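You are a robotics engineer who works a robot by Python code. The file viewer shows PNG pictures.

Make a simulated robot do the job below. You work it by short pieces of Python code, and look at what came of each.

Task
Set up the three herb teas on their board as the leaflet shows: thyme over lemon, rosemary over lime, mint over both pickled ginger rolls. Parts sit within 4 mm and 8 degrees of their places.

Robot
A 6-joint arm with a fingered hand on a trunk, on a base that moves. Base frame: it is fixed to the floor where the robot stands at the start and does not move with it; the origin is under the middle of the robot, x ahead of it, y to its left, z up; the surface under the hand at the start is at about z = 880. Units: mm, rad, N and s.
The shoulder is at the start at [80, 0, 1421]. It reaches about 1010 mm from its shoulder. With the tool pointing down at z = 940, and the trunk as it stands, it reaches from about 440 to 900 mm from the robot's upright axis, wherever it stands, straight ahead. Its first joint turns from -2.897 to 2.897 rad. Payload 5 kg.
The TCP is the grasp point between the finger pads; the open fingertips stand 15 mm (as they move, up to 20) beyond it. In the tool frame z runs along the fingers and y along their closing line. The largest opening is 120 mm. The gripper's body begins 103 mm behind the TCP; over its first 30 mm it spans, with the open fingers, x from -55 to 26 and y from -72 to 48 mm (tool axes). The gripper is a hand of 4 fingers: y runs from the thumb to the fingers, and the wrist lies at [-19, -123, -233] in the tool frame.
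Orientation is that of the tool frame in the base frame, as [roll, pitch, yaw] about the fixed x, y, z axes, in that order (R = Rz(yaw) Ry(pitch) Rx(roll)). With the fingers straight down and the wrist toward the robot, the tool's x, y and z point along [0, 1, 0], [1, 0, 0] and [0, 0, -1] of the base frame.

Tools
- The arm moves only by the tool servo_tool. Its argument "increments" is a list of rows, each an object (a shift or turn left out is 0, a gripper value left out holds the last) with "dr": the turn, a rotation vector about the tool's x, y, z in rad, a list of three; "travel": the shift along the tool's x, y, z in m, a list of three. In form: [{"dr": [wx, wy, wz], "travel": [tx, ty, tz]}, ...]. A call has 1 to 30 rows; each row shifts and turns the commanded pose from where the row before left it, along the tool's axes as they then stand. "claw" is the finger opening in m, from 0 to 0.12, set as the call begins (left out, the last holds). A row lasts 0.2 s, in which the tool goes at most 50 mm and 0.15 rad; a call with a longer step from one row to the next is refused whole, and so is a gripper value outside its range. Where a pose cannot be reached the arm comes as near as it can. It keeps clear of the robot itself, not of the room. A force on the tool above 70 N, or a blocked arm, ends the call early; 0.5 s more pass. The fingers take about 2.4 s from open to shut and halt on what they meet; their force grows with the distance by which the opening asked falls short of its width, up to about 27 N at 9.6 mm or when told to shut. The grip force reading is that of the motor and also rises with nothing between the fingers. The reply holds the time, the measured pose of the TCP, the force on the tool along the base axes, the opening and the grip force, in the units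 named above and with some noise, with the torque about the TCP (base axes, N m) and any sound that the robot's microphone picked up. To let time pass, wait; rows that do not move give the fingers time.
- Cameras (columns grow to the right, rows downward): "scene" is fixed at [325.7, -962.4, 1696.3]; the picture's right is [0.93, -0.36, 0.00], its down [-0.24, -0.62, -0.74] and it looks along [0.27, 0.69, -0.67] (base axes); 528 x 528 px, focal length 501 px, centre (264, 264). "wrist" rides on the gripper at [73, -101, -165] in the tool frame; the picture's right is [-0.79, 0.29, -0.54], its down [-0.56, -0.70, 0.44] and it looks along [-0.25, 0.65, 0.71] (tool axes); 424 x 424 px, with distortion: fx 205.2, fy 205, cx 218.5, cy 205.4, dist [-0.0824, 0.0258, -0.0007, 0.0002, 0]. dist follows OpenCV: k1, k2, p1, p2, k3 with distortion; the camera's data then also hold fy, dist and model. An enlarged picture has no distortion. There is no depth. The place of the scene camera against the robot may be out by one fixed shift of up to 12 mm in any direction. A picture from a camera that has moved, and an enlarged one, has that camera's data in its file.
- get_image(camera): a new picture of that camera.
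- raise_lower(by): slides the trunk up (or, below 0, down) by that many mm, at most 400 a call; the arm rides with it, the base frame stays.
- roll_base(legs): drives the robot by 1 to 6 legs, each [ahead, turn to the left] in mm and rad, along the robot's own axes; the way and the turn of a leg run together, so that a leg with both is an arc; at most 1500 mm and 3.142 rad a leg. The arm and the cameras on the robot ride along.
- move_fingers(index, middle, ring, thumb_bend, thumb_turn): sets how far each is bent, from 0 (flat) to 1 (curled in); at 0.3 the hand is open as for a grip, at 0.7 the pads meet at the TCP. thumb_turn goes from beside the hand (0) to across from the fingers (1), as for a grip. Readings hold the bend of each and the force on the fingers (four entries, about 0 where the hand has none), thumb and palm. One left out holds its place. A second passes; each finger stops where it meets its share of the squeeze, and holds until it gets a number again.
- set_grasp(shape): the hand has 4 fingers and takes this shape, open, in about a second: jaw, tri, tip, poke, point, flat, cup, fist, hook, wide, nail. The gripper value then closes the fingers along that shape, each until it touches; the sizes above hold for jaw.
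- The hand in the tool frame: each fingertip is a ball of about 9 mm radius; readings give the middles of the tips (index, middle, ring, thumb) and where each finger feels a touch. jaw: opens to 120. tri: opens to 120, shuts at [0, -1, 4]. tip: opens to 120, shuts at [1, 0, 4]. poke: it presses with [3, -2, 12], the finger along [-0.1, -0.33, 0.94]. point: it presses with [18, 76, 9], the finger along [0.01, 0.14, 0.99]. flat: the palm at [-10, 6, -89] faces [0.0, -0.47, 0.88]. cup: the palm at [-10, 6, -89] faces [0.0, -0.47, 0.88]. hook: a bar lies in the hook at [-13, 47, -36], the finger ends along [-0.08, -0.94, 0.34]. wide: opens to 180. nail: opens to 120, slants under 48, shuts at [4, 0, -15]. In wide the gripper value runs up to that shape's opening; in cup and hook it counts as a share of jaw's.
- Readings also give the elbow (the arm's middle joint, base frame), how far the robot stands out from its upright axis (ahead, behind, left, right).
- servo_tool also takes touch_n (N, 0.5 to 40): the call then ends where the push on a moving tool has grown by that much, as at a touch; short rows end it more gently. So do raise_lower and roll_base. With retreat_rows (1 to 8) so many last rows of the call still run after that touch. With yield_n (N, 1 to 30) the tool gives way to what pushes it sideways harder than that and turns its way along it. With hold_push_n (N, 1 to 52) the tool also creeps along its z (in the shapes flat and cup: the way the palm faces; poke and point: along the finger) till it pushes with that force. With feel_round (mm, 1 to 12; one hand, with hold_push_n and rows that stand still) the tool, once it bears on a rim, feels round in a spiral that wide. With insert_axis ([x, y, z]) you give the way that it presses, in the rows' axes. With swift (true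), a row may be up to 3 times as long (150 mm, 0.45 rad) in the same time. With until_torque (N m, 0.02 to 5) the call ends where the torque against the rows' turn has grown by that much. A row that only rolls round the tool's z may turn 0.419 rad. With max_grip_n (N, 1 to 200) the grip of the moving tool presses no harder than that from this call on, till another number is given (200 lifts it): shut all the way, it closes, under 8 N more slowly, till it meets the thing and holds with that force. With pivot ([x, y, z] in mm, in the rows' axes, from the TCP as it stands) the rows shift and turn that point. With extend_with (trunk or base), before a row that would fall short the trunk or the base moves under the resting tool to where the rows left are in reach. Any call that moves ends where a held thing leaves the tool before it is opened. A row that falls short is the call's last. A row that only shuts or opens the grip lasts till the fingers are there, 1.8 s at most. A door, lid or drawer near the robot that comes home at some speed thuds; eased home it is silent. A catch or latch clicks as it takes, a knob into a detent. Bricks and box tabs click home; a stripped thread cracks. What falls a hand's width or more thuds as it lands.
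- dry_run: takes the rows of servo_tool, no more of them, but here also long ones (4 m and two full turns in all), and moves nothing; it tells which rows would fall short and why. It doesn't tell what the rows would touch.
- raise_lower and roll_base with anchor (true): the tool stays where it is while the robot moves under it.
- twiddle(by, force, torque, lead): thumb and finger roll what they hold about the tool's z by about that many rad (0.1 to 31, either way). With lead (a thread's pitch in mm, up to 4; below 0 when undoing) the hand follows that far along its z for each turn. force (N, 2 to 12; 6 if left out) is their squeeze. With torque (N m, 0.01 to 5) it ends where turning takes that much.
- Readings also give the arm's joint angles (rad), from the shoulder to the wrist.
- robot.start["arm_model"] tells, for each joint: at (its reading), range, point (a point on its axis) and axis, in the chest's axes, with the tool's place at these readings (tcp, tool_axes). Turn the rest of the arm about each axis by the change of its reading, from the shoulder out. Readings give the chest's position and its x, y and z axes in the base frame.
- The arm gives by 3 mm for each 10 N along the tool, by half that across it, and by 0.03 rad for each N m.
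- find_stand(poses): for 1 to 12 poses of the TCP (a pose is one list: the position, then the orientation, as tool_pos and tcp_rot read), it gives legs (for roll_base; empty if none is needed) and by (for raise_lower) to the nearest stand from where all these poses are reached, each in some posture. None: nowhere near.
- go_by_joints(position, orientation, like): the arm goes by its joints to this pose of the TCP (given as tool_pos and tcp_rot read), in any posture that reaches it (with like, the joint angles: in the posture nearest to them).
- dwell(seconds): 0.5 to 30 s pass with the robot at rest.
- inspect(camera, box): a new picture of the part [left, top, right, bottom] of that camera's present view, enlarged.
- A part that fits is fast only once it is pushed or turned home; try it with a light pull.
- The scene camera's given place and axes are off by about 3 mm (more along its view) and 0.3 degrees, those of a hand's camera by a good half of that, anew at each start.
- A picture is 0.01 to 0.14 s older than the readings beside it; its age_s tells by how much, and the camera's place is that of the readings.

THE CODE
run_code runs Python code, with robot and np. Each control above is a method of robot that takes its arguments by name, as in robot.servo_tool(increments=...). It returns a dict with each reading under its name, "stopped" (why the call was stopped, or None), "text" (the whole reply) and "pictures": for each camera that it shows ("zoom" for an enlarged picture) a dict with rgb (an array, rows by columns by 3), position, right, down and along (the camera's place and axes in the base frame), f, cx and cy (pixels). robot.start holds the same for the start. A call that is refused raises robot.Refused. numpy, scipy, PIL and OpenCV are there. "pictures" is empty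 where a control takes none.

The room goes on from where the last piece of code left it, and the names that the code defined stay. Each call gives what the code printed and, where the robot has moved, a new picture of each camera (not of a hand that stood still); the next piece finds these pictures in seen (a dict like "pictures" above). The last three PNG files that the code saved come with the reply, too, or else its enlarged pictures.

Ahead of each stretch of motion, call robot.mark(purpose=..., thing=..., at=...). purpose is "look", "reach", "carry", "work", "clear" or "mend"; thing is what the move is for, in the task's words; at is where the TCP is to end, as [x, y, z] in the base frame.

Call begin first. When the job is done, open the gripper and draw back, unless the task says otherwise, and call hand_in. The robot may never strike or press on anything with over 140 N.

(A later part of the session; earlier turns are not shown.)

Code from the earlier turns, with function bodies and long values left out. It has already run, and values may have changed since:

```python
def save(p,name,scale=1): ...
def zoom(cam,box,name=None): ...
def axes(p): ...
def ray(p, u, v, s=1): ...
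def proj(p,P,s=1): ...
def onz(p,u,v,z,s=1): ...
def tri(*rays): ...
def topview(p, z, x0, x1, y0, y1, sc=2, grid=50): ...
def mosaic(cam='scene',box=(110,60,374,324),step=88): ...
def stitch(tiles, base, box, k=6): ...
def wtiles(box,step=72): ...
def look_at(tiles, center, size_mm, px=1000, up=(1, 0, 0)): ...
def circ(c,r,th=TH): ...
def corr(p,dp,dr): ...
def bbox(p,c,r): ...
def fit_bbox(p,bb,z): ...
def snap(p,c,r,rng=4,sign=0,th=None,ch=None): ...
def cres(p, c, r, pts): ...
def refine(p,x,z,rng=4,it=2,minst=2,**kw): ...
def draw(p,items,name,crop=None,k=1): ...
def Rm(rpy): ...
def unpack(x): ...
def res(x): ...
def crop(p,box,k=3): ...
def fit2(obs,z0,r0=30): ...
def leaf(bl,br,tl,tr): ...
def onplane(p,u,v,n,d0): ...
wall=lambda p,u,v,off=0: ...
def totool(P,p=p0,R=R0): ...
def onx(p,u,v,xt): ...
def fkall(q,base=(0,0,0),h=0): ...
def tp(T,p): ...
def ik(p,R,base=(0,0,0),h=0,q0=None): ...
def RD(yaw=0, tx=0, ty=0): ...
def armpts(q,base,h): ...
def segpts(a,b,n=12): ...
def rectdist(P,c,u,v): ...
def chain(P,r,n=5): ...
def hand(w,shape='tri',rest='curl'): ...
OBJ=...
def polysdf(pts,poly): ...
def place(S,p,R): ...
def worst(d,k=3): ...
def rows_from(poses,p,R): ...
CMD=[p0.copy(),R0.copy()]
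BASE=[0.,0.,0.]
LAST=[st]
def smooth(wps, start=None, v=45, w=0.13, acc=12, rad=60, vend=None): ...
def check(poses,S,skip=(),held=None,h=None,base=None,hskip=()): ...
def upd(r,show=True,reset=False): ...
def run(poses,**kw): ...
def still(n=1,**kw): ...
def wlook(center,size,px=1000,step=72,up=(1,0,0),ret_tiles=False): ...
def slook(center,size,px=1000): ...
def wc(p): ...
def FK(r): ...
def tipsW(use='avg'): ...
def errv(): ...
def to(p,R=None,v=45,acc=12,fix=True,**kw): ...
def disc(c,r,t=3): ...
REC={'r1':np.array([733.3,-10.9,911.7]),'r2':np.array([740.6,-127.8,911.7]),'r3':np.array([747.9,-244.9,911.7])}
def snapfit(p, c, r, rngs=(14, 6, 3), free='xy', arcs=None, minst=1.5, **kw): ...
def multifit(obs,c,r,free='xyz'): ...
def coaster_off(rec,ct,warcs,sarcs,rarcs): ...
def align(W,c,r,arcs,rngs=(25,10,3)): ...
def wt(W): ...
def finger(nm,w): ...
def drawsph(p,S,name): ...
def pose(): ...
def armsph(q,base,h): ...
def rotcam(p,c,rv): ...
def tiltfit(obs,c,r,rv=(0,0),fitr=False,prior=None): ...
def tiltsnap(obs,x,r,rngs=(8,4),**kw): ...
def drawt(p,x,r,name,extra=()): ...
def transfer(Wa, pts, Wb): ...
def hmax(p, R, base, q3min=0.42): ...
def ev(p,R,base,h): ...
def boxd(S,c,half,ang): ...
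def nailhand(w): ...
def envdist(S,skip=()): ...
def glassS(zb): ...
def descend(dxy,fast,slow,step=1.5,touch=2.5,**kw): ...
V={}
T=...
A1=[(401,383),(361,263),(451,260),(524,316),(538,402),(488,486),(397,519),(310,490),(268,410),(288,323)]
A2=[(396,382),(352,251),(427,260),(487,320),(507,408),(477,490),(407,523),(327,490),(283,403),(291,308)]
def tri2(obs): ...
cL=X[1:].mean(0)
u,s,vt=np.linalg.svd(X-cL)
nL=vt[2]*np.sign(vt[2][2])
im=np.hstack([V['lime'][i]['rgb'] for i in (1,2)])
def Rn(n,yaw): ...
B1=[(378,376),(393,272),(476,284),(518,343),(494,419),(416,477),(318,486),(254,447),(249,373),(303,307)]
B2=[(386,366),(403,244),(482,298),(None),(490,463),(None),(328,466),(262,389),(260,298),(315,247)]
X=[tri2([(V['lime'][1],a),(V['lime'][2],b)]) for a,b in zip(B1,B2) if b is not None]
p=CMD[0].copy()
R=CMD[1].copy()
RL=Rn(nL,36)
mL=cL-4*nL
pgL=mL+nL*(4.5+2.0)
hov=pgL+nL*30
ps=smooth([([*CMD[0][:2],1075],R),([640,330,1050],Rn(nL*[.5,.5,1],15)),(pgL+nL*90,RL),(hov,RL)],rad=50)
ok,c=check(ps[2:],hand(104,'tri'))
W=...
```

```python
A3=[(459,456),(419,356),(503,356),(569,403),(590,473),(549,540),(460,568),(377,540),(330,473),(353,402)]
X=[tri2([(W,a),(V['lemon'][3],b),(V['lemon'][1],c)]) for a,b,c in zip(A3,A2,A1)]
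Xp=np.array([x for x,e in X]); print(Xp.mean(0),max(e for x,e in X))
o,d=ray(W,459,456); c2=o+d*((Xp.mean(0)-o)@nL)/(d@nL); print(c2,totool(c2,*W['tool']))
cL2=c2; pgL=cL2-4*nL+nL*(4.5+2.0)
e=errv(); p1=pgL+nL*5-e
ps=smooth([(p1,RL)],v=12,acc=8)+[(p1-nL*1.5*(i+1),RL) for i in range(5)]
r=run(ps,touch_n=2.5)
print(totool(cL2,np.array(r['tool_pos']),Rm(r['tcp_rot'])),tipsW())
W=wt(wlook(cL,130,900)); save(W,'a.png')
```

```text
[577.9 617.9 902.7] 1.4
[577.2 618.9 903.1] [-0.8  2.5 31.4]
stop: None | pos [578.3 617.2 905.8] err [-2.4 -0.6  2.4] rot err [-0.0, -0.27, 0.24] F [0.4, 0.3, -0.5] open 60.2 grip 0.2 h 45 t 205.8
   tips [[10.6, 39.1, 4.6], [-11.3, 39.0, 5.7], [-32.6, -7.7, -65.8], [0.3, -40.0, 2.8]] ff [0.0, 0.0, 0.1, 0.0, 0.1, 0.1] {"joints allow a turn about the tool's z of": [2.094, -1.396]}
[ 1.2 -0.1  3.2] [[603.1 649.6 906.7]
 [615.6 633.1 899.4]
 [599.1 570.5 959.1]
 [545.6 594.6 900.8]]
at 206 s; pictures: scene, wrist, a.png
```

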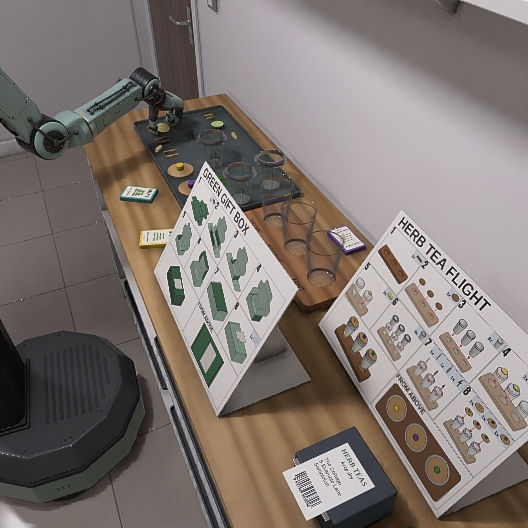

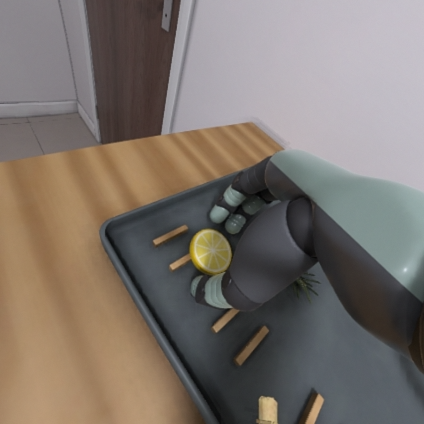

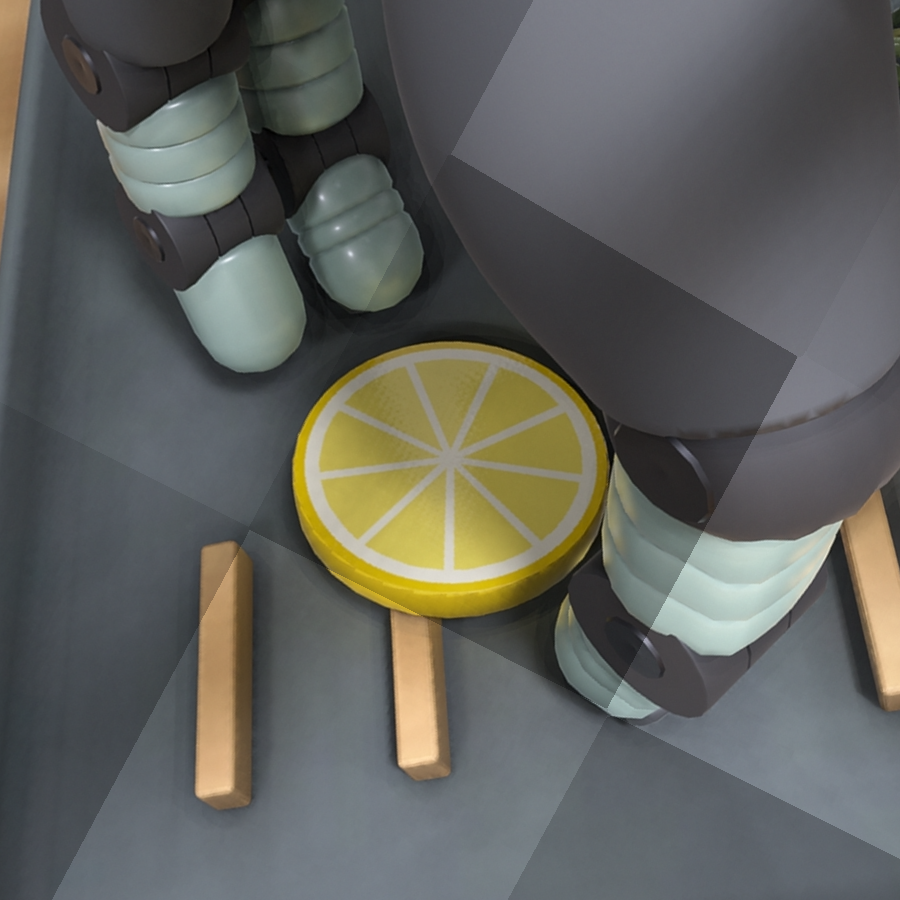

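```python
p=CMD[0].copy()
r=run([(p+RL@[0.6,0,1.0],RL),(p+RL@[1.0,0,2.0],RL)],touch_n=2.0)
r=still(1,claw=0.030,max_grip_n=5)
print(totool(cL2,np.array(r['tool_pos']),Rm(r['tcp_rot'])),tipsW())
W=wt(wlook(cL,130,900)); save(W,'a.png')
```

```text
stop: stopped in row 2: the force on the tool changed by as much as was asked; the commanded pose now lies on the row's line, as far along as the tool got | pos [578.5 617.5 905.1] err [0. 0. 0.] rot err [0.0, 0.0, 0.0] F [1.2, 0.6, -0.1] open 60.2 grip 0.0 h 45 t 207.0
   tips [[10.6, 39.1, 4.6], [-11.3, 39.0, 5.7], [-32.6, -7.7, -65.8], [0.3, -40.0, 2.8]] ff [0.0, 0.1, 0.1, 0.0, 0.3, 0.0] {"joints allow a turn about the tool's z of": [2.094, -1.222], 'stopped in row 2': "the force on the tool changed by as much as was asked; the commanded pose now lies on the row's line, as far along as the tool got"}
stop: None | pos [578.5 617.5 905. ] err [ 0.   0.  -0.1] rot err [0.09, -0.21, -0.06] F [0.8, 0.0, 1.4] open 40.7 grip 4.5 h 45 t 208.1
   tips [[12.1, 29.8, 5.5], [-10.8, 29.5, 5.1], [-32.4, -8.0, -69.8], [-0.2, -30.7, 3.3]] ff [1.7, 2.6, 0.1, 0.1, 4.2, 0.0] {'mean force': [-0.02, 0.14, 0.36], 'touch': [[9.9, 22.1, 6.6], [-8.5, 23.6, 7.1], None, [-1.2, -22.6, 5.5]], "joints allow a turn about the tool's z of": [2.094, -1.222]}
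[ 1.3 -0.3  2.4] [[594.8 645.7 905. ]
 [607.9 628.  898.9]
 [599.2 569.7 962.3]
 [553.5 600.1 899.9]]
at 208 s; pictures: scene, wrist, a.png
```

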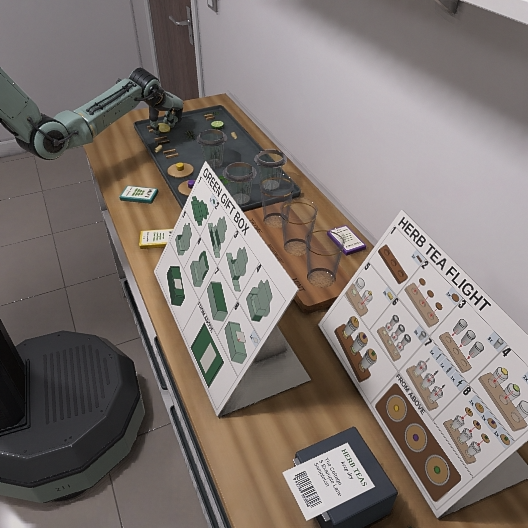

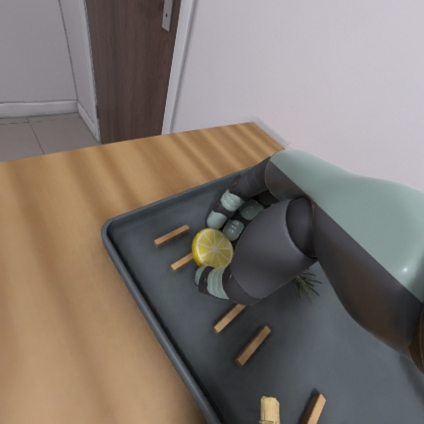

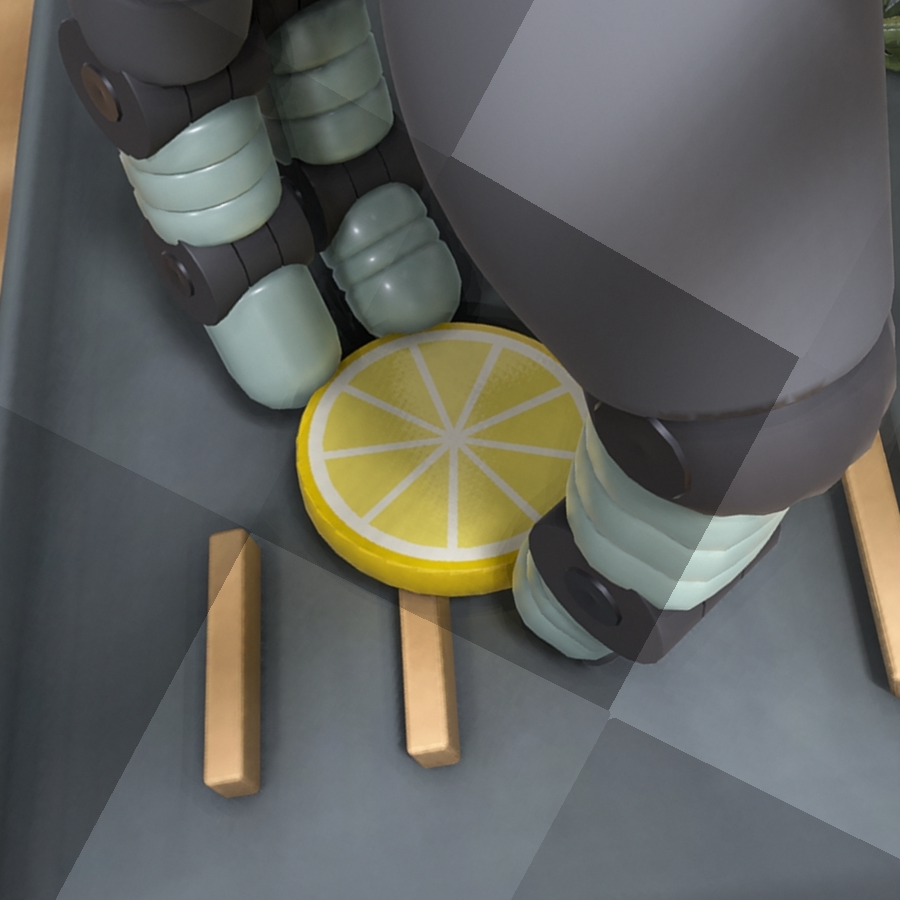

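```python
robot.mark(purpose='carry',thing='lemon slice to the THYME glass',at=[733,-11,1043])
p=CMD[0].copy()
ps=smooth([(p+[0,-3,15],RL),(p+[3,-15,45],RD(25))],v=20,acc=6,rad=15)
r=run(ps)
W=wt(wlook(np.array(r['tool_pos']),110,900)); save(W,'a.png')
```

```text
stop: None | pos [581.5 602.2 949.6] err [ 0.  -0.3 -0.5] rot err [0.27, -0.04, -0.06] F [-0.1, 0.2, 0.1] open 39.8 grip 4.9 h 45 t 210.1
   tips [[11.0, 28.3, 5.4], [-10.8, 29.5, 5.1], [-32.3, -6.2, -76.2], [0.0, -31.3, 4.5]] ff [1.9, 2.7, 0.1, 0.0, 4.3, 0.0] {'touch': [[8.9, 22.2, 6.6], [-9.0, 22.2, 7.3], None, [-0.4, -22.5, 7.0]], "joints allow a turn about the tool's z of": [1.745, -1.92]}
at 210 s; pictures: scene, wrist, a.png
```

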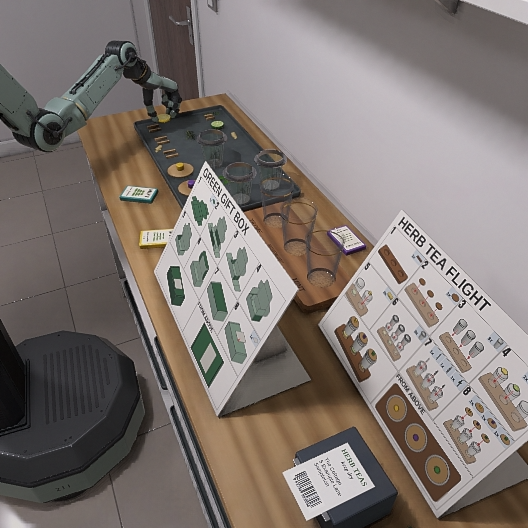

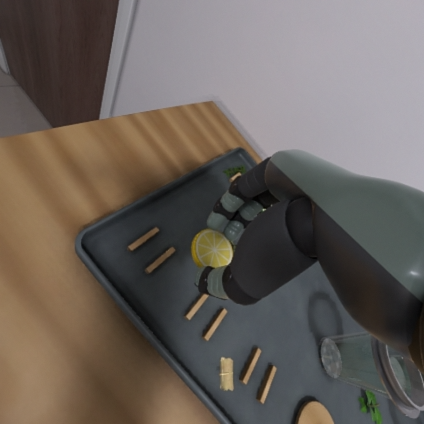

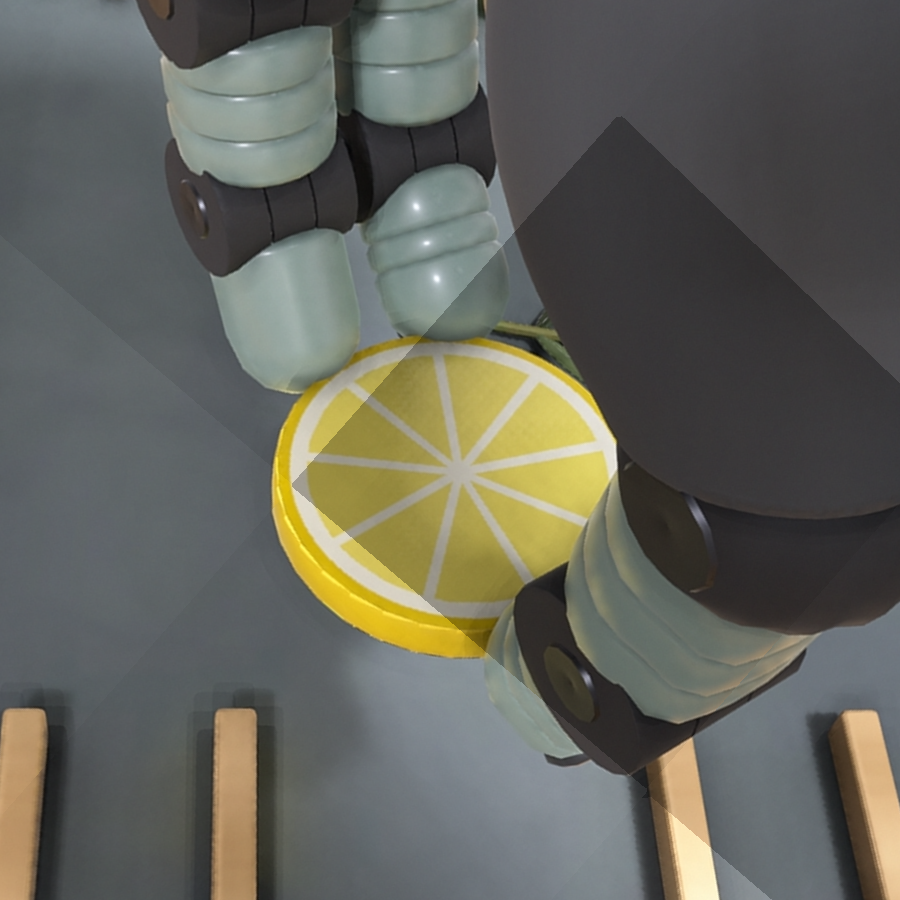

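```python
Rr1=RD(-20); T=np.r_[REC['r1'][:2],1046]
ps=smooth([([620,450,1058],RD(15)),([*T[:2],1060],Rr1),(T+[0,0,0.5],Rr1)],rad=70,v=44,acc=11)
ok,c=check(ps,hand(40,'tri'),held=disc([0,0,6.5],23))
if ok and c>3:
    r=run(ps)
    W=wt(wlook(np.r_[T[:2],1025],130,900)); p,R=W['tool']
    draw(W,[(np.r_[T[:2],1025],42),(p+R@[0,0,3],23)],'a.png')
    Sx=slook([*T[:2],1030],140,900); draw(Sx,[(np.r_[T[:2],1025.7],42),(p+R@[0,0,9.5],23)],'b.png')
```

```text
rows 20 ikerr 0.0 q3min 1.53 q5max 1.64 dq 0.08 [('G1', 6.8), ('held-G1', 11.0), ('G2', 48.4), ('held-G2', 53.9)]
stop: None | pos [ 731.7  -13.7 1041.4] err [-1.6 -2.8 -5.1] rot err [0.43, 0.18, -0.1] F [-0.2, -0.3, -0.1] open 39.6 grip 4.9 h 45 t 214.4
   tips [[11.0, 28.3, 5.4], [-10.8, 29.5, 5.1], [-32.3, -6.2, -76.2], [-0.1, -30.0, 4.4]] ff [1.8, 2.5, 0.0, 0.0, 4.0, 0.0] {'touch': [[10.5, 22.8, 7.7], [-7.4, 22.9, 6.7], None, [-1.6, -23.0, 6.5]], "joints allow a turn about the tool's z of": [1.92, -1.571]}
at 214 s; pictures: scene, wrist, a.png, b.png
```

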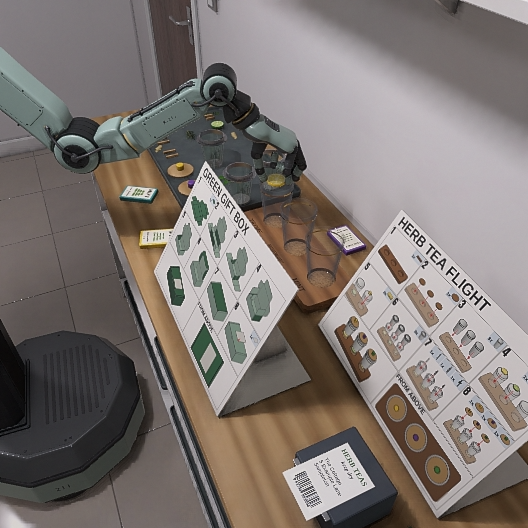

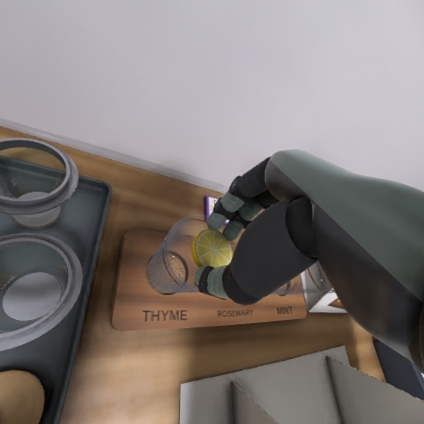

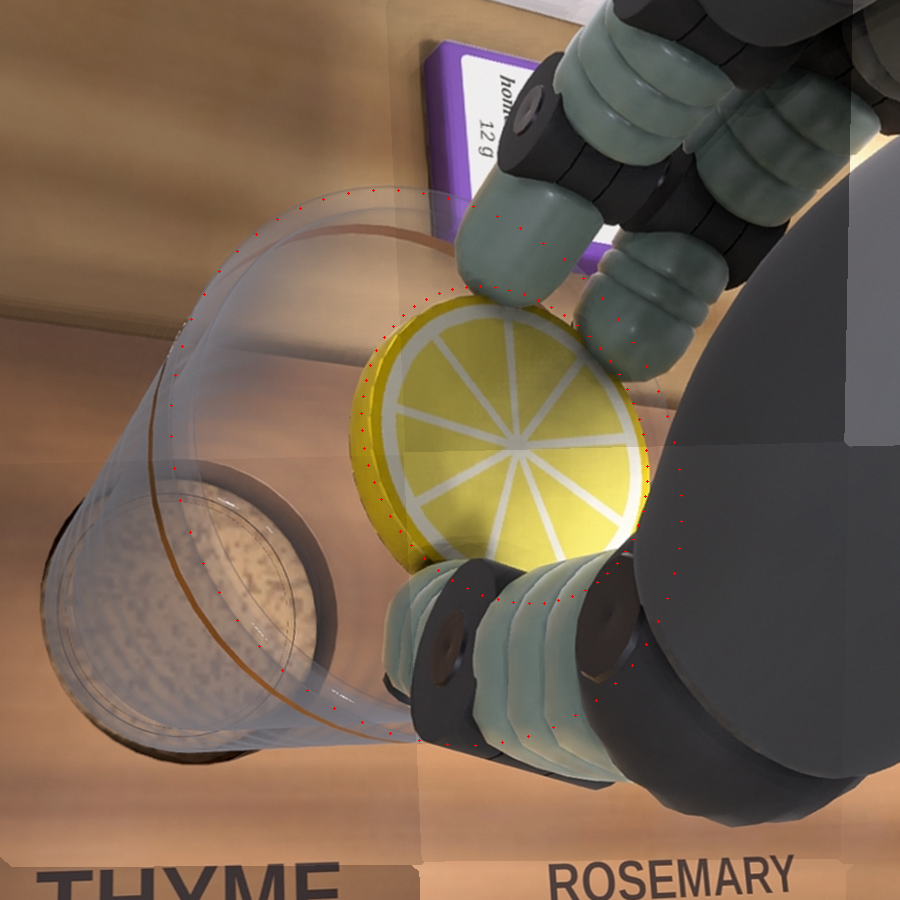

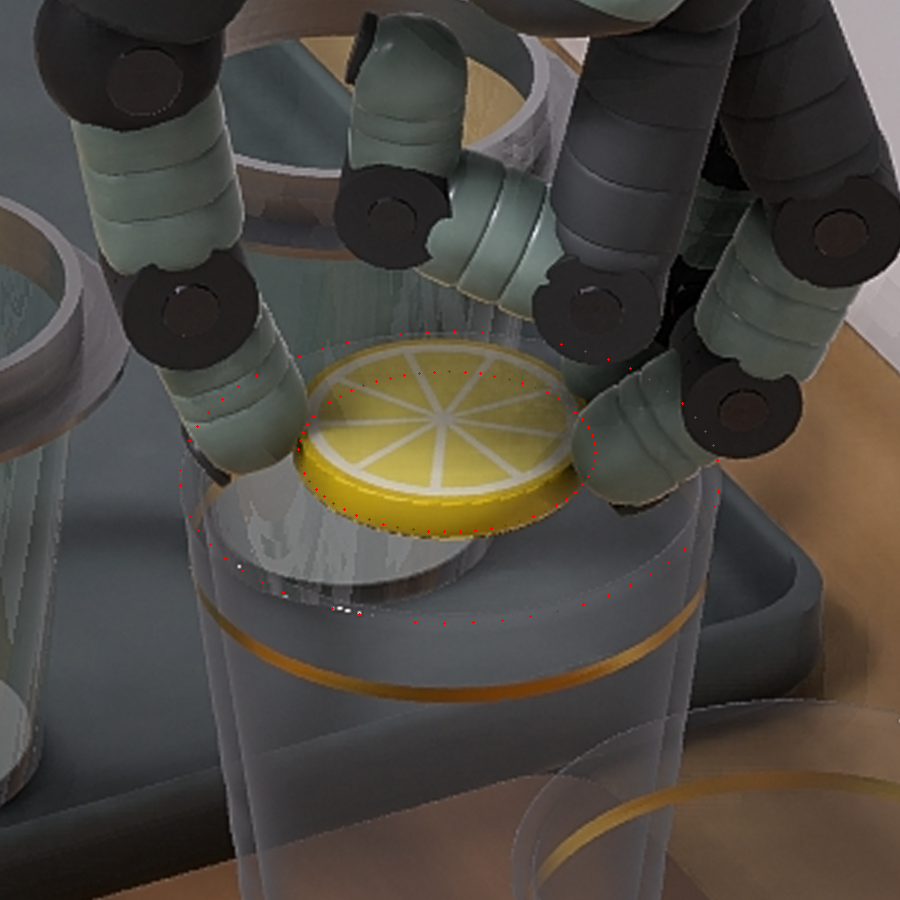

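```python
def glassfit(W,Sx,c,zr=1012.7,arcsW=None,arcsS=None):
    vS,_,qS=snapfit(Sx,[*c,zr],41,rngs=(14,6),arcs=arcsS or [(200,300)])
    return vS,qS
print(tri(ray(W,517,446),ray(Sx,442,419)))
print(onz(W,517,446,W['tool'][0][2]-3), onz(Sx,442,419,W['tool'][0][2]-2.5))
# ring of the glass in both
print(snapfit(Sx,[*T[:2],1012.7],41,rngs=(14,8),arcs=[(190,310)])[::2])
print(snapfit(W,[*T[:2],1012.0],41,rngs=(14,8),arcs=[(10,170)])[::2])
print(snapfit(W,[*T[:2],903.0],25.3,rngs=(14,8))[::2])
```

```text
(array([ 730.8,  -14.4, 1038.5]), [0.3, 0.3])
[ 731.1  -14.5 1038.4] [ 730.2  -15.1 1038.9]
(array([ 733.6,  -10.3, 1012.7,   41. ]), (80, 80, 0.36))
(array([ 733.9,  -11. , 1012. ,   41. ]), (48, 107, 0.64))
(array([734.4, -12.7, 903. ,  25.3]), (63, 180, 1.0))
at 214 s; pictures: none, as the robot has not moved
```

```python
p=CMD[0].copy(); R=CMD[1].copy(); p0_=np.array(LAST[0]['tool_pos'])
d=np.array([2.6,3.2,0.3])
r=run([(p+d*0.6,R),(p+d,R)])
print('moved',np.array(r['tool_pos'])-p0_)
Sx=slook([*T[:2],1030],140,900); draw(Sx,[(np.r_[T[:2],1025.7],42),(np.array([733.7,-10.8,1038.8]),22.7)],'b.png')
```

```text
stop: None | pos [ 736.    -8.5 1040.7] err [ 0.1 -0.8 -6.1] rot err [0.29, 0.12, 0.02] F [0.4, 0.8, 0.1] open 39.6 grip 5.4 h 45 t 215.1
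   tips [[11.0, 28.3, 5.4], [-10.8, 29.5, 5.1], [-32.3, -6.2, -76.2], [-0.1, -30.0, 4.4]] ff [1.8, 2.4, 0.0, 0.0, 4.0, 0.0] {'touch': [[9.7, 21.6, 7.0], [-7.9, 23.4, 8.3], None, [-1.3, -23.2, 7.4]], "joints allow a turn about the tool's z of": [1.745, -1.571]}
moved [ 4.3  5.2 -0.7]
at 215 s; pictures: scene, wrist, b.png
```

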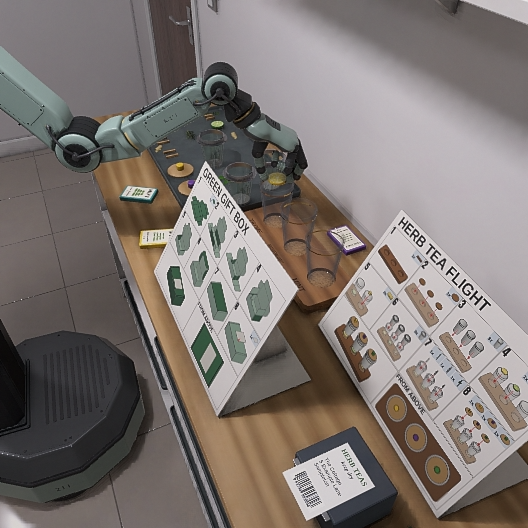

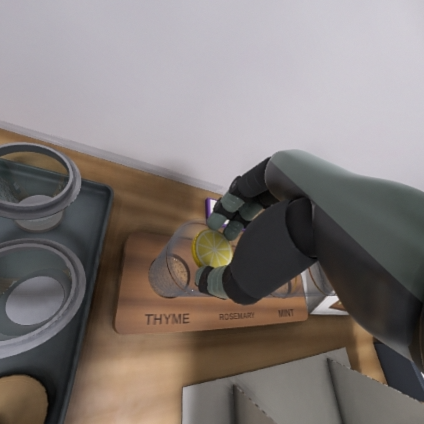

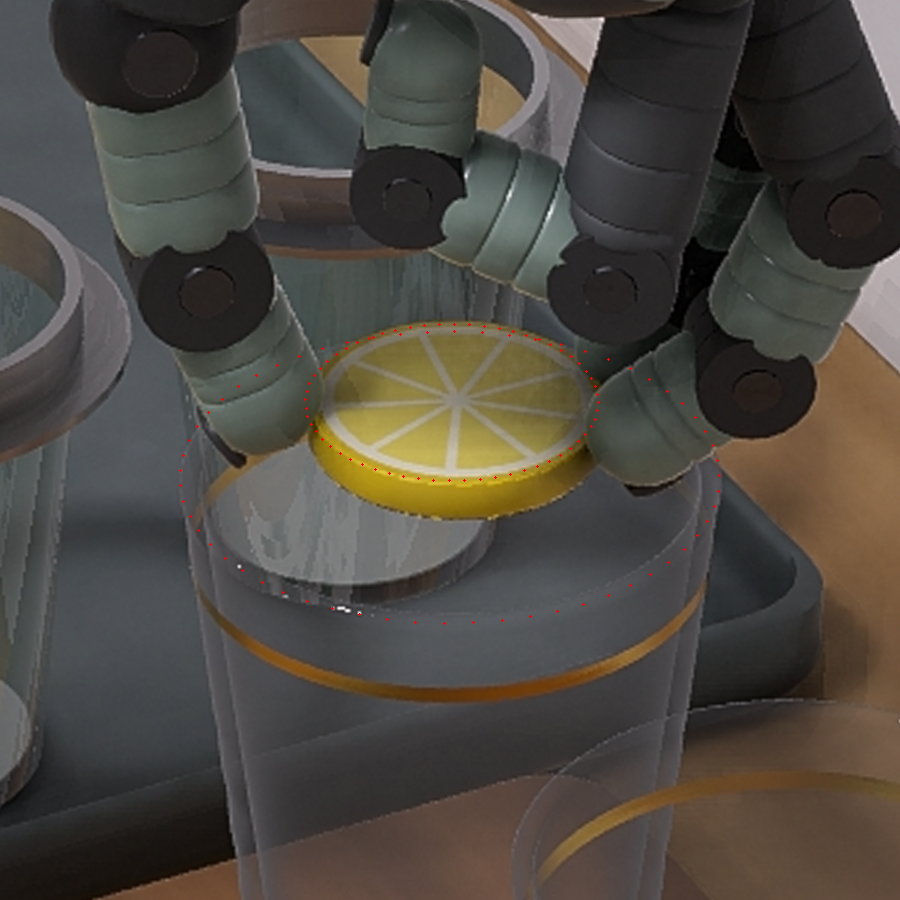

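```python
robot.mark(purpose='clear',thing='lemon slice in the THYME glass',at=[735,-10,1043])
p=CMD[0].copy(); R=CMD[1].copy()
r=run([(p+[-0.3,-0.3,0.8],R)]*3,claw=0.050)
print(r['text'][-400:])
W=wt(wlook(np.r_[T[:2],915],100,900)); save(W,'a.png')
Sx=slook([*T[:2],960],200,900); save(Sx,'b.png')
```

```text
stop: None | pos [ 736.1   -8.  1041.3] err [ 0.5  0.  -6.3] rot err [0.47, 0.11, 0.02] F [0.5, 0.3, 0.1] open 48.8 grip 0.0 h 45 t 216.7
   tips [[10.8, 34.6, 4.9], [-11.0, 34.8, 5.6], [-32.2, -9.4, -66.3], [0.2, -34.9, 4.2]] ff [0.0, 0.0, 0.0, 0.1, 0.0, 0.0] {'mean force': [-0.06, -0.14, -0.32], "joints allow a turn about the tool's z of": [1.745, -1.571], 'heard': 'thud'}
, 0.565, 0.0, 1.52, -0.003, -1.443, 0.014]
elbow: [318.3, 119.8, 1141.1]
joints allow a turn about the tool's z of: [1.745, -1.571]
trunk travel left (down, up): [-744.0, 96.0]
robot x, y, heading: [-0.8, 204.3, -0.028]
stands out: [814.0, 296.0, 338.0, 338.0]
chest position: [0.1, 201.9, 1466.1]
chest axes: [[0.9996, -0.0271, -0.0001], [0.0271, 0.9996, 0.0001], [0.0001, -0.0001, 1.0]]
heard: thud
at 217 s; pictures: scene, wrist, a.png, b.png
```

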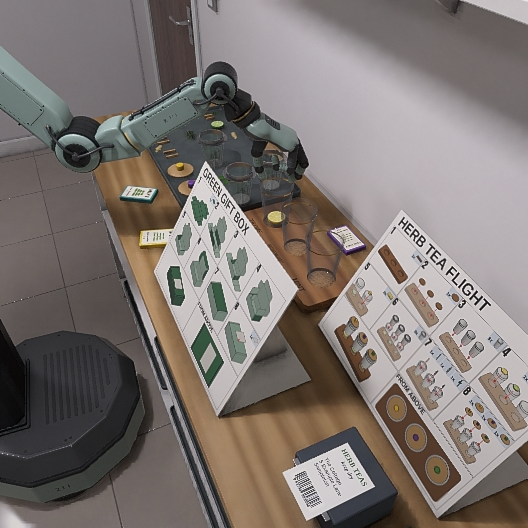

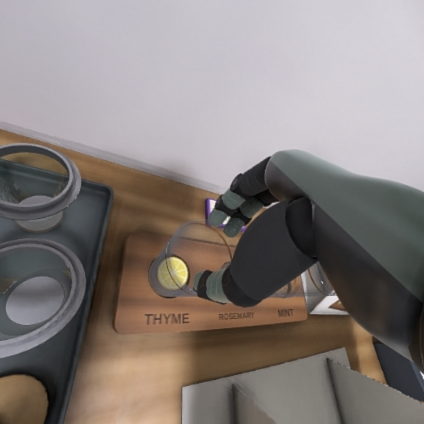

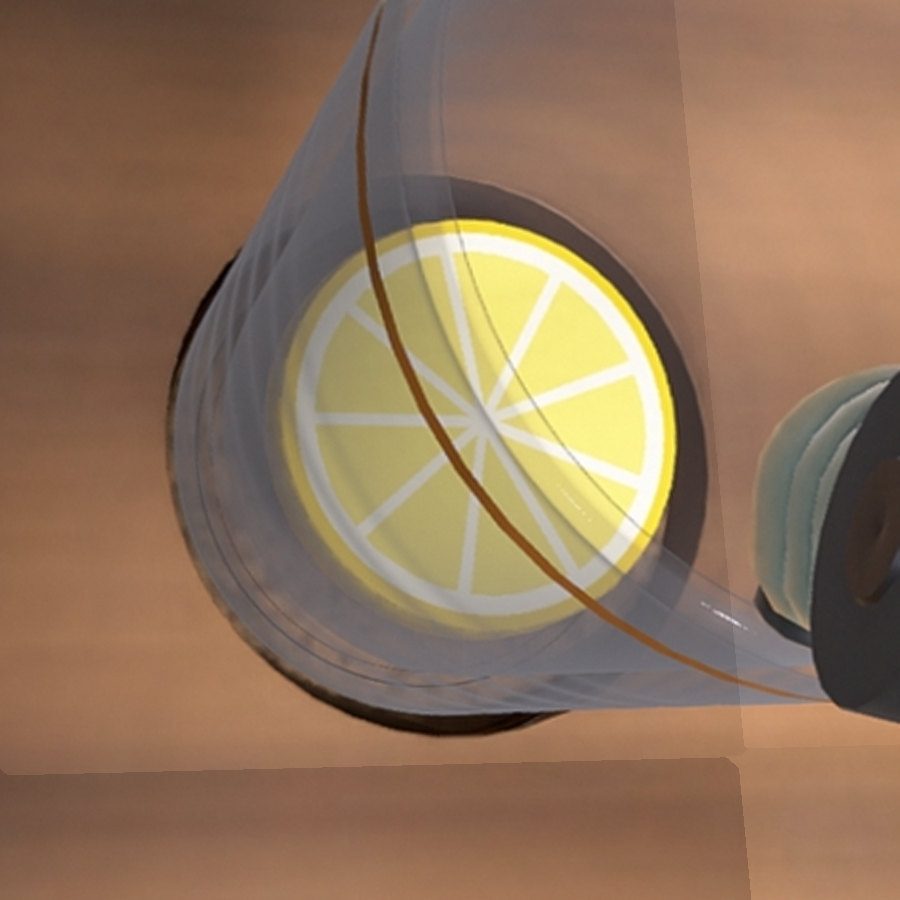

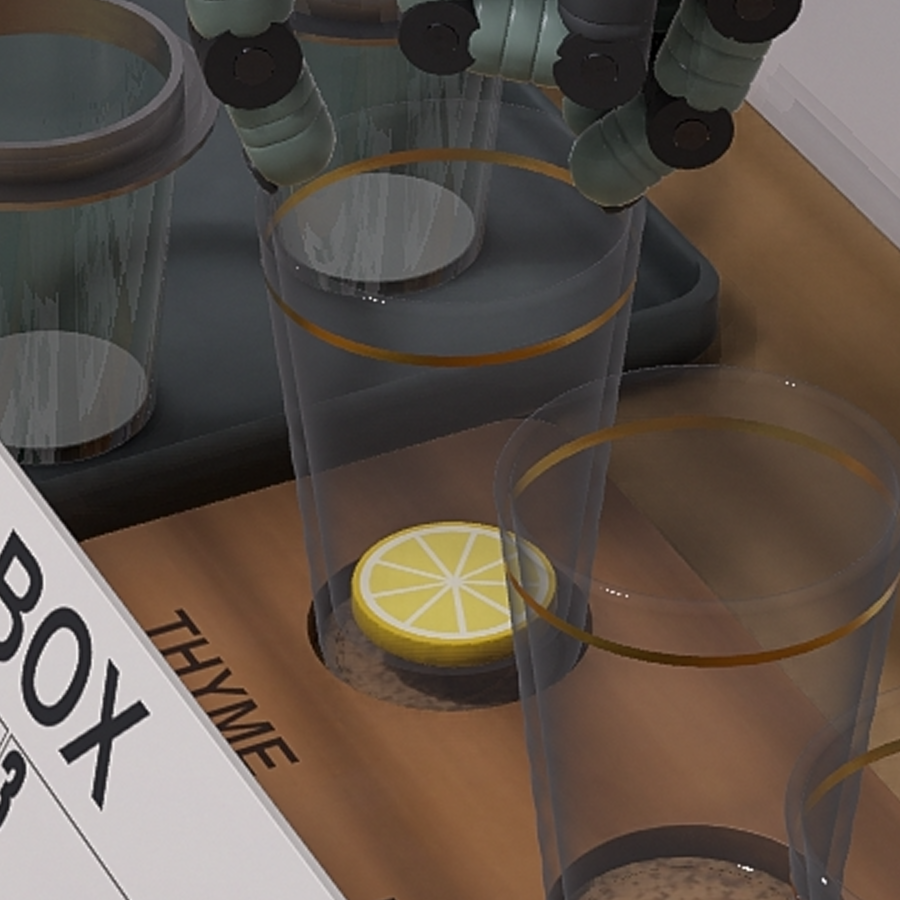

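```python
print(tri(ray(W,481,422),ray(Sx,454,581)))
cM=np.array([757.0,574.5,903.1]); RM=RD(6)
ps=smooth([([*CMD[0][:2],1070],CMD[1]),([745,440,1050],RD(0)),([*cM[:2],975],RM),([*cM[:2],932],RM)],rad=60)
ok,c=check(ps[1:],hand(58,'tri'))
if ok and c>3:
    robot.mark(purpose='reach',thing='lime slice',at=[757,574.5,904])
    run(ps,claw=0.056)
    W=wt(wlook(cM,130,900)); V['lime'].append(W); draw(W,[(cM,21.4),(cM,0)],'a.png')
    V['thyme'].append(wt(wlook([766,672,890],130,900))); save(V['thyme'][-1],'b.png')
```

```text
(array([734.9,  -9.9, 922.7]), [0.1, 0.1])
rows 18 ikerr 0.0 q3min 0.79 q5max 1.54 dq 0.16 [('G1', 28.5), ('iA', 54.5), ('wall', 55.0), ('iC', 61.4)]
stop: None | pos [756.8 575.8 930.1] err [-0.2  1.3 -1.9] rot err [0.28, 0.06, -0.37] F [0.1, 0.4, -0.5] open 54.4 grip 0.1 h 45 t 220.9
   tips [[11.8, 36.9, 5.4], [-10.7, 36.7, 5.2], [-32.2, -9.4, -66.3], [0.4, -38.0, 4.1]] ff [0.0, 0.0, 0.0, 0.0, 0.0, 0.1] {"joints allow a turn about the tool's z of": [0.349, -0.873]}
at 221 s; pictures: scene, wrist, a.png, b.png
```

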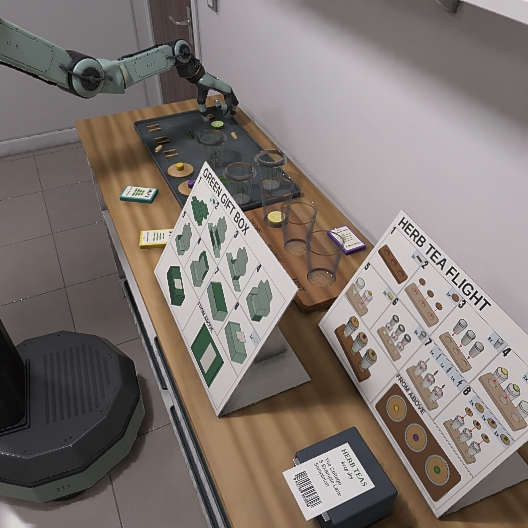

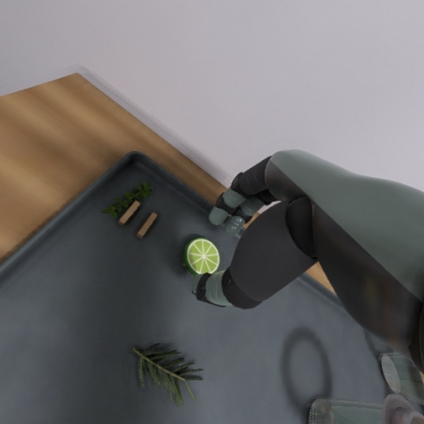

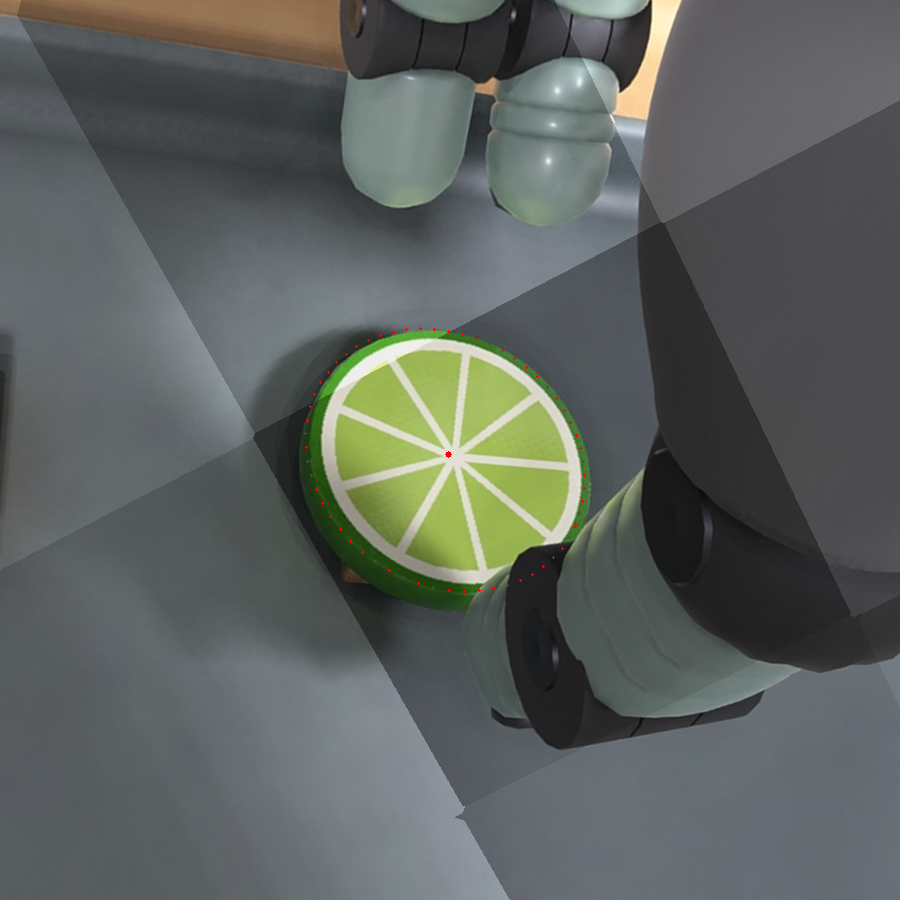

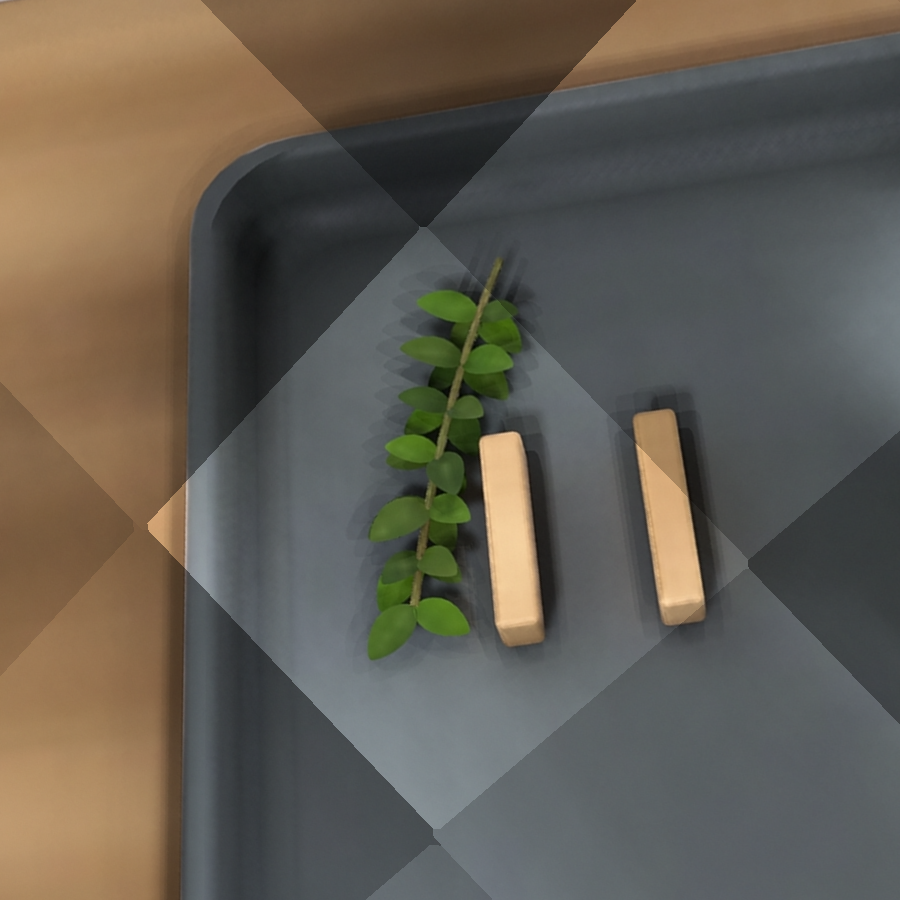

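```python
V['rose'].append(wt(wlook([654,555,890],130,900)))
cM=onz(W,454,457,903.1); print(cM)
e=errv(); p1=np.r_[cM[:2],908.5]-e*[1,1,0.3]
ps=smooth([(p1,RM)],v=12,acc=8)+[(p1-[0,0,1.5*(i+1)],RM) for i in range(3)]
r=run(ps,touch_n=2.5)
print(totool(cM,np.array(r['tool_pos']),Rm(r['tcp_rot'])))
```

```text
[756.8 573.7 903.1]
stop: None | pos [759.3 572.7 901.9] err [ 2.3  0.3 -2.7] rot err [0.28, 0.06, -0.37] F [1.4, -0.5, 0.0] open 54.4 grip 0.0 h 45 t 222.9
   tips [[11.8, 36.9, 5.4], [-11.7, 36.0, 4.7], [-32.2, -9.4, -66.3], [0.4, -38.0, 4.1]] ff [0.0, 0.3, 0.0, 0.1, 0.1, 0.0] {'touch': [None, [-16.0, 34.5, 15.0], None, None], "joints allow a turn about the tool's z of": [0.349, -0.698]}
[ 1.2 -2.4 -1.2]
at 223 s; pictures: scene, wrist, 1307_zoom.png, 1308_zoom.png, 1309_zoom.png
```

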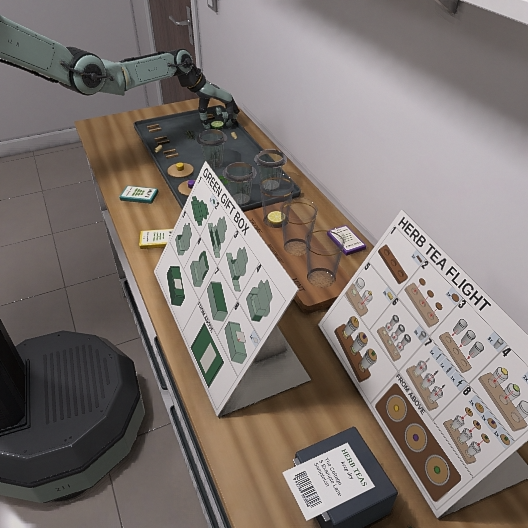

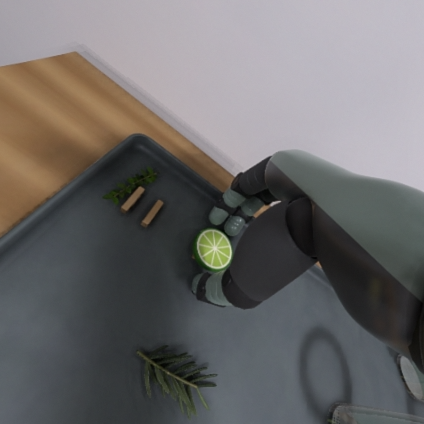

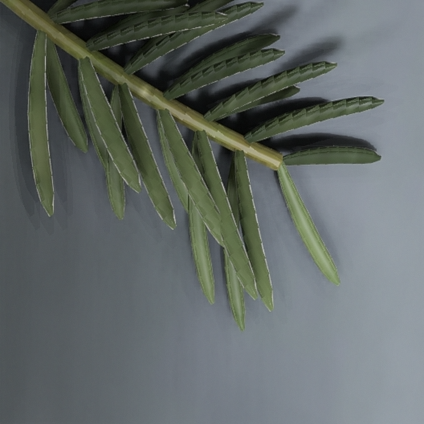

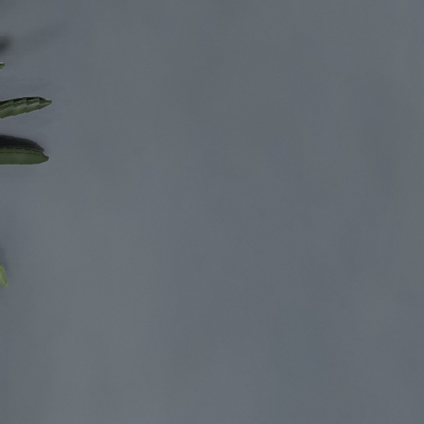

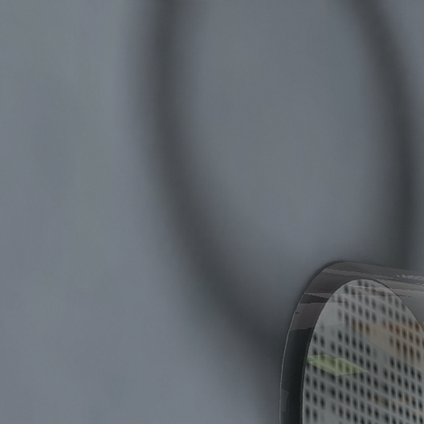

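```python
p=CMD[0].copy()
r=run([(p+[-1.3,0.7,1.2],RM)]*2,claw=0.026,max_grip_n=5)
W=wt(wlook(cM,110,900)); save(W,'a.png')
print(totool(cM,np.array(r['tool_pos']),Rm(r['tcp_rot'])))
V['rose'].append(wt(wlook([654,555,890],130,900))); V['thyme'].append(wt(wlook([766,672,890],130,900)))
```

```text
stop: None | pos [758.6 572.5 904.5] err [ 2.9 -0.6 -1.3] rot err [0.28, 0.06, -0.37] F [0.7, -0.2, -0.3] open 36.5 grip 5.1 h 45 t 223.8
   tips [[12.3, 28.0, 5.3], [-11.1, 27.4, 5.0], [-33.2, -7.6, -65.2], [-0.6, -29.8, 4.2]] ff [0.7, 1.6, 0.0, 0.1, 2.5, 0.0] {'touch': [[8.1, 20.8, 4.9], [-7.4, 18.1, 5.3], None, [-1.3, -21.6, 4.1]], "joints allow a turn about the tool's z of": [0.349, -0.873]}
[ 1.4 -1.7  1.4]
at 224 s; pictures: scene, wrist, a.png
```

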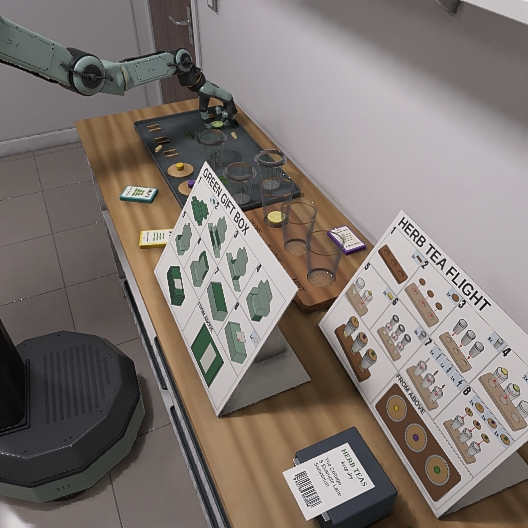

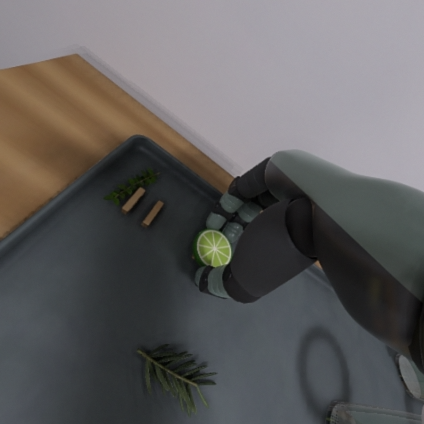

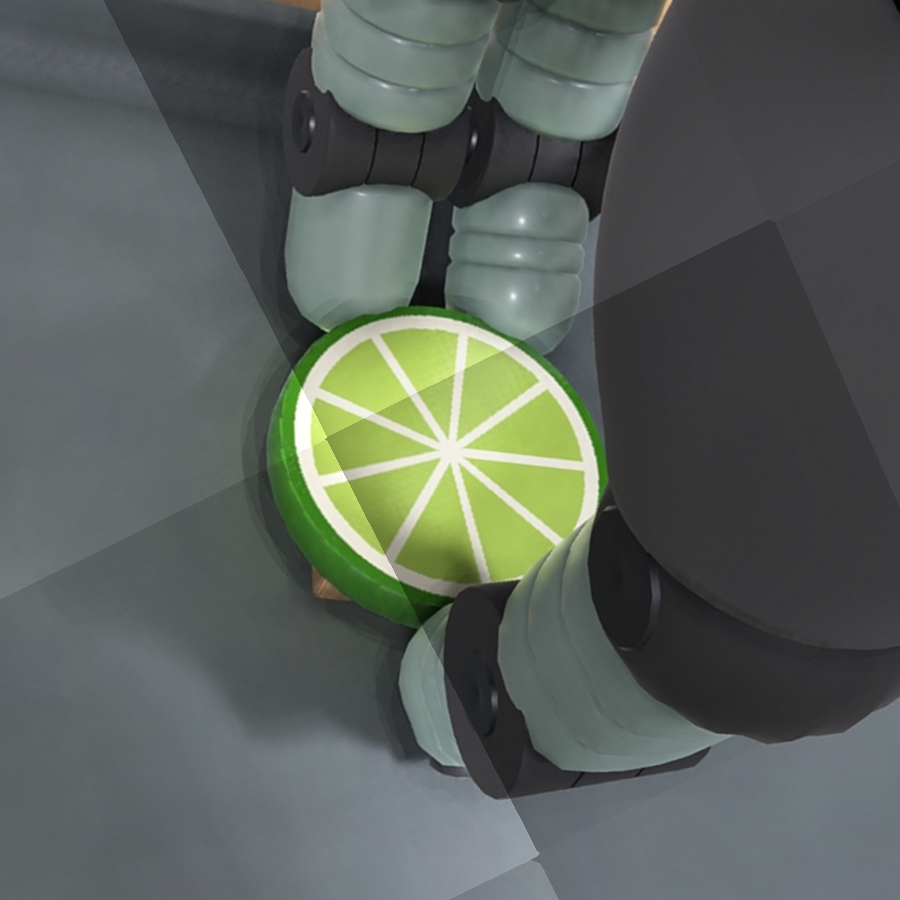

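```python
robot.mark(purpose='carry',thing='lime slice to the ROSEMARY glass',at=[740.6,-127.8,1042])
Rr2=RD(3); T=np.r_[REC['r2'][:2],1047]; p=CMD[0].copy()
ps=[(p+[0,0,1],RM),(p+[0,0,5],RM)]
ps+=smooth([(p+[0,0,60],RM),([745,440,1066],RM),([*T[:2],1066],Rr2),(T,Rr2)],start=ps[-1],rad=60,v=44,acc=11)
ok,c=check(ps,hand(38,'tri'),held=disc([0,0,5.5],21.5))
if ok and c>3:
    r=run(ps)
    W=wt(wlook(np.r_[T[:2],1025],130,900)); p,R=W['tool']
    draw(W,[(np.r_[T[:2],1025],42),(p+R@[0,0,1.5],21.4)],'a.png')
    Sx=slook([*T[:2],1030],140,900); draw(Sx,[(np.r_[T[:2],1025.7],42),(p+R@[0,0,1],21.4)],'b.png')
```

```text
rows 25 ikerr 0.0 q3min 0.69 q5max 1.54 dq 0.16 [('G2', 7.3), ('held-G2', 12.5), ('G1', 26.3), ('held-G1', 31.5)]
stop: None | pos [ 739.3 -129.4 1041.9] err [-1.3 -1.6 -5.1] rot err [0.28, 0.16, -0.07] F [-0.2, 0.4, -0.3] open 35.2 grip 4.9 h 45 t 229.1
   tips [[11.3, 27.7, 4.5], [-10.7, 26.0, 5.0], [-33.1, -6.5, -76.7], [-0.2, -28.2, 3.7]] ff [2.4, 2.6, 0.0, 0.0, 4.8, 0.0] {'touch': [[9.2, 20.8, 5.8], [-8.2, 19.5, 4.7], None, [0.0, -20.8, 3.8]], "joints allow a turn about the tool's z of": [1.92, -0.698]}
at 229 s; pictures: scene, wrist, a.png, b.png
```

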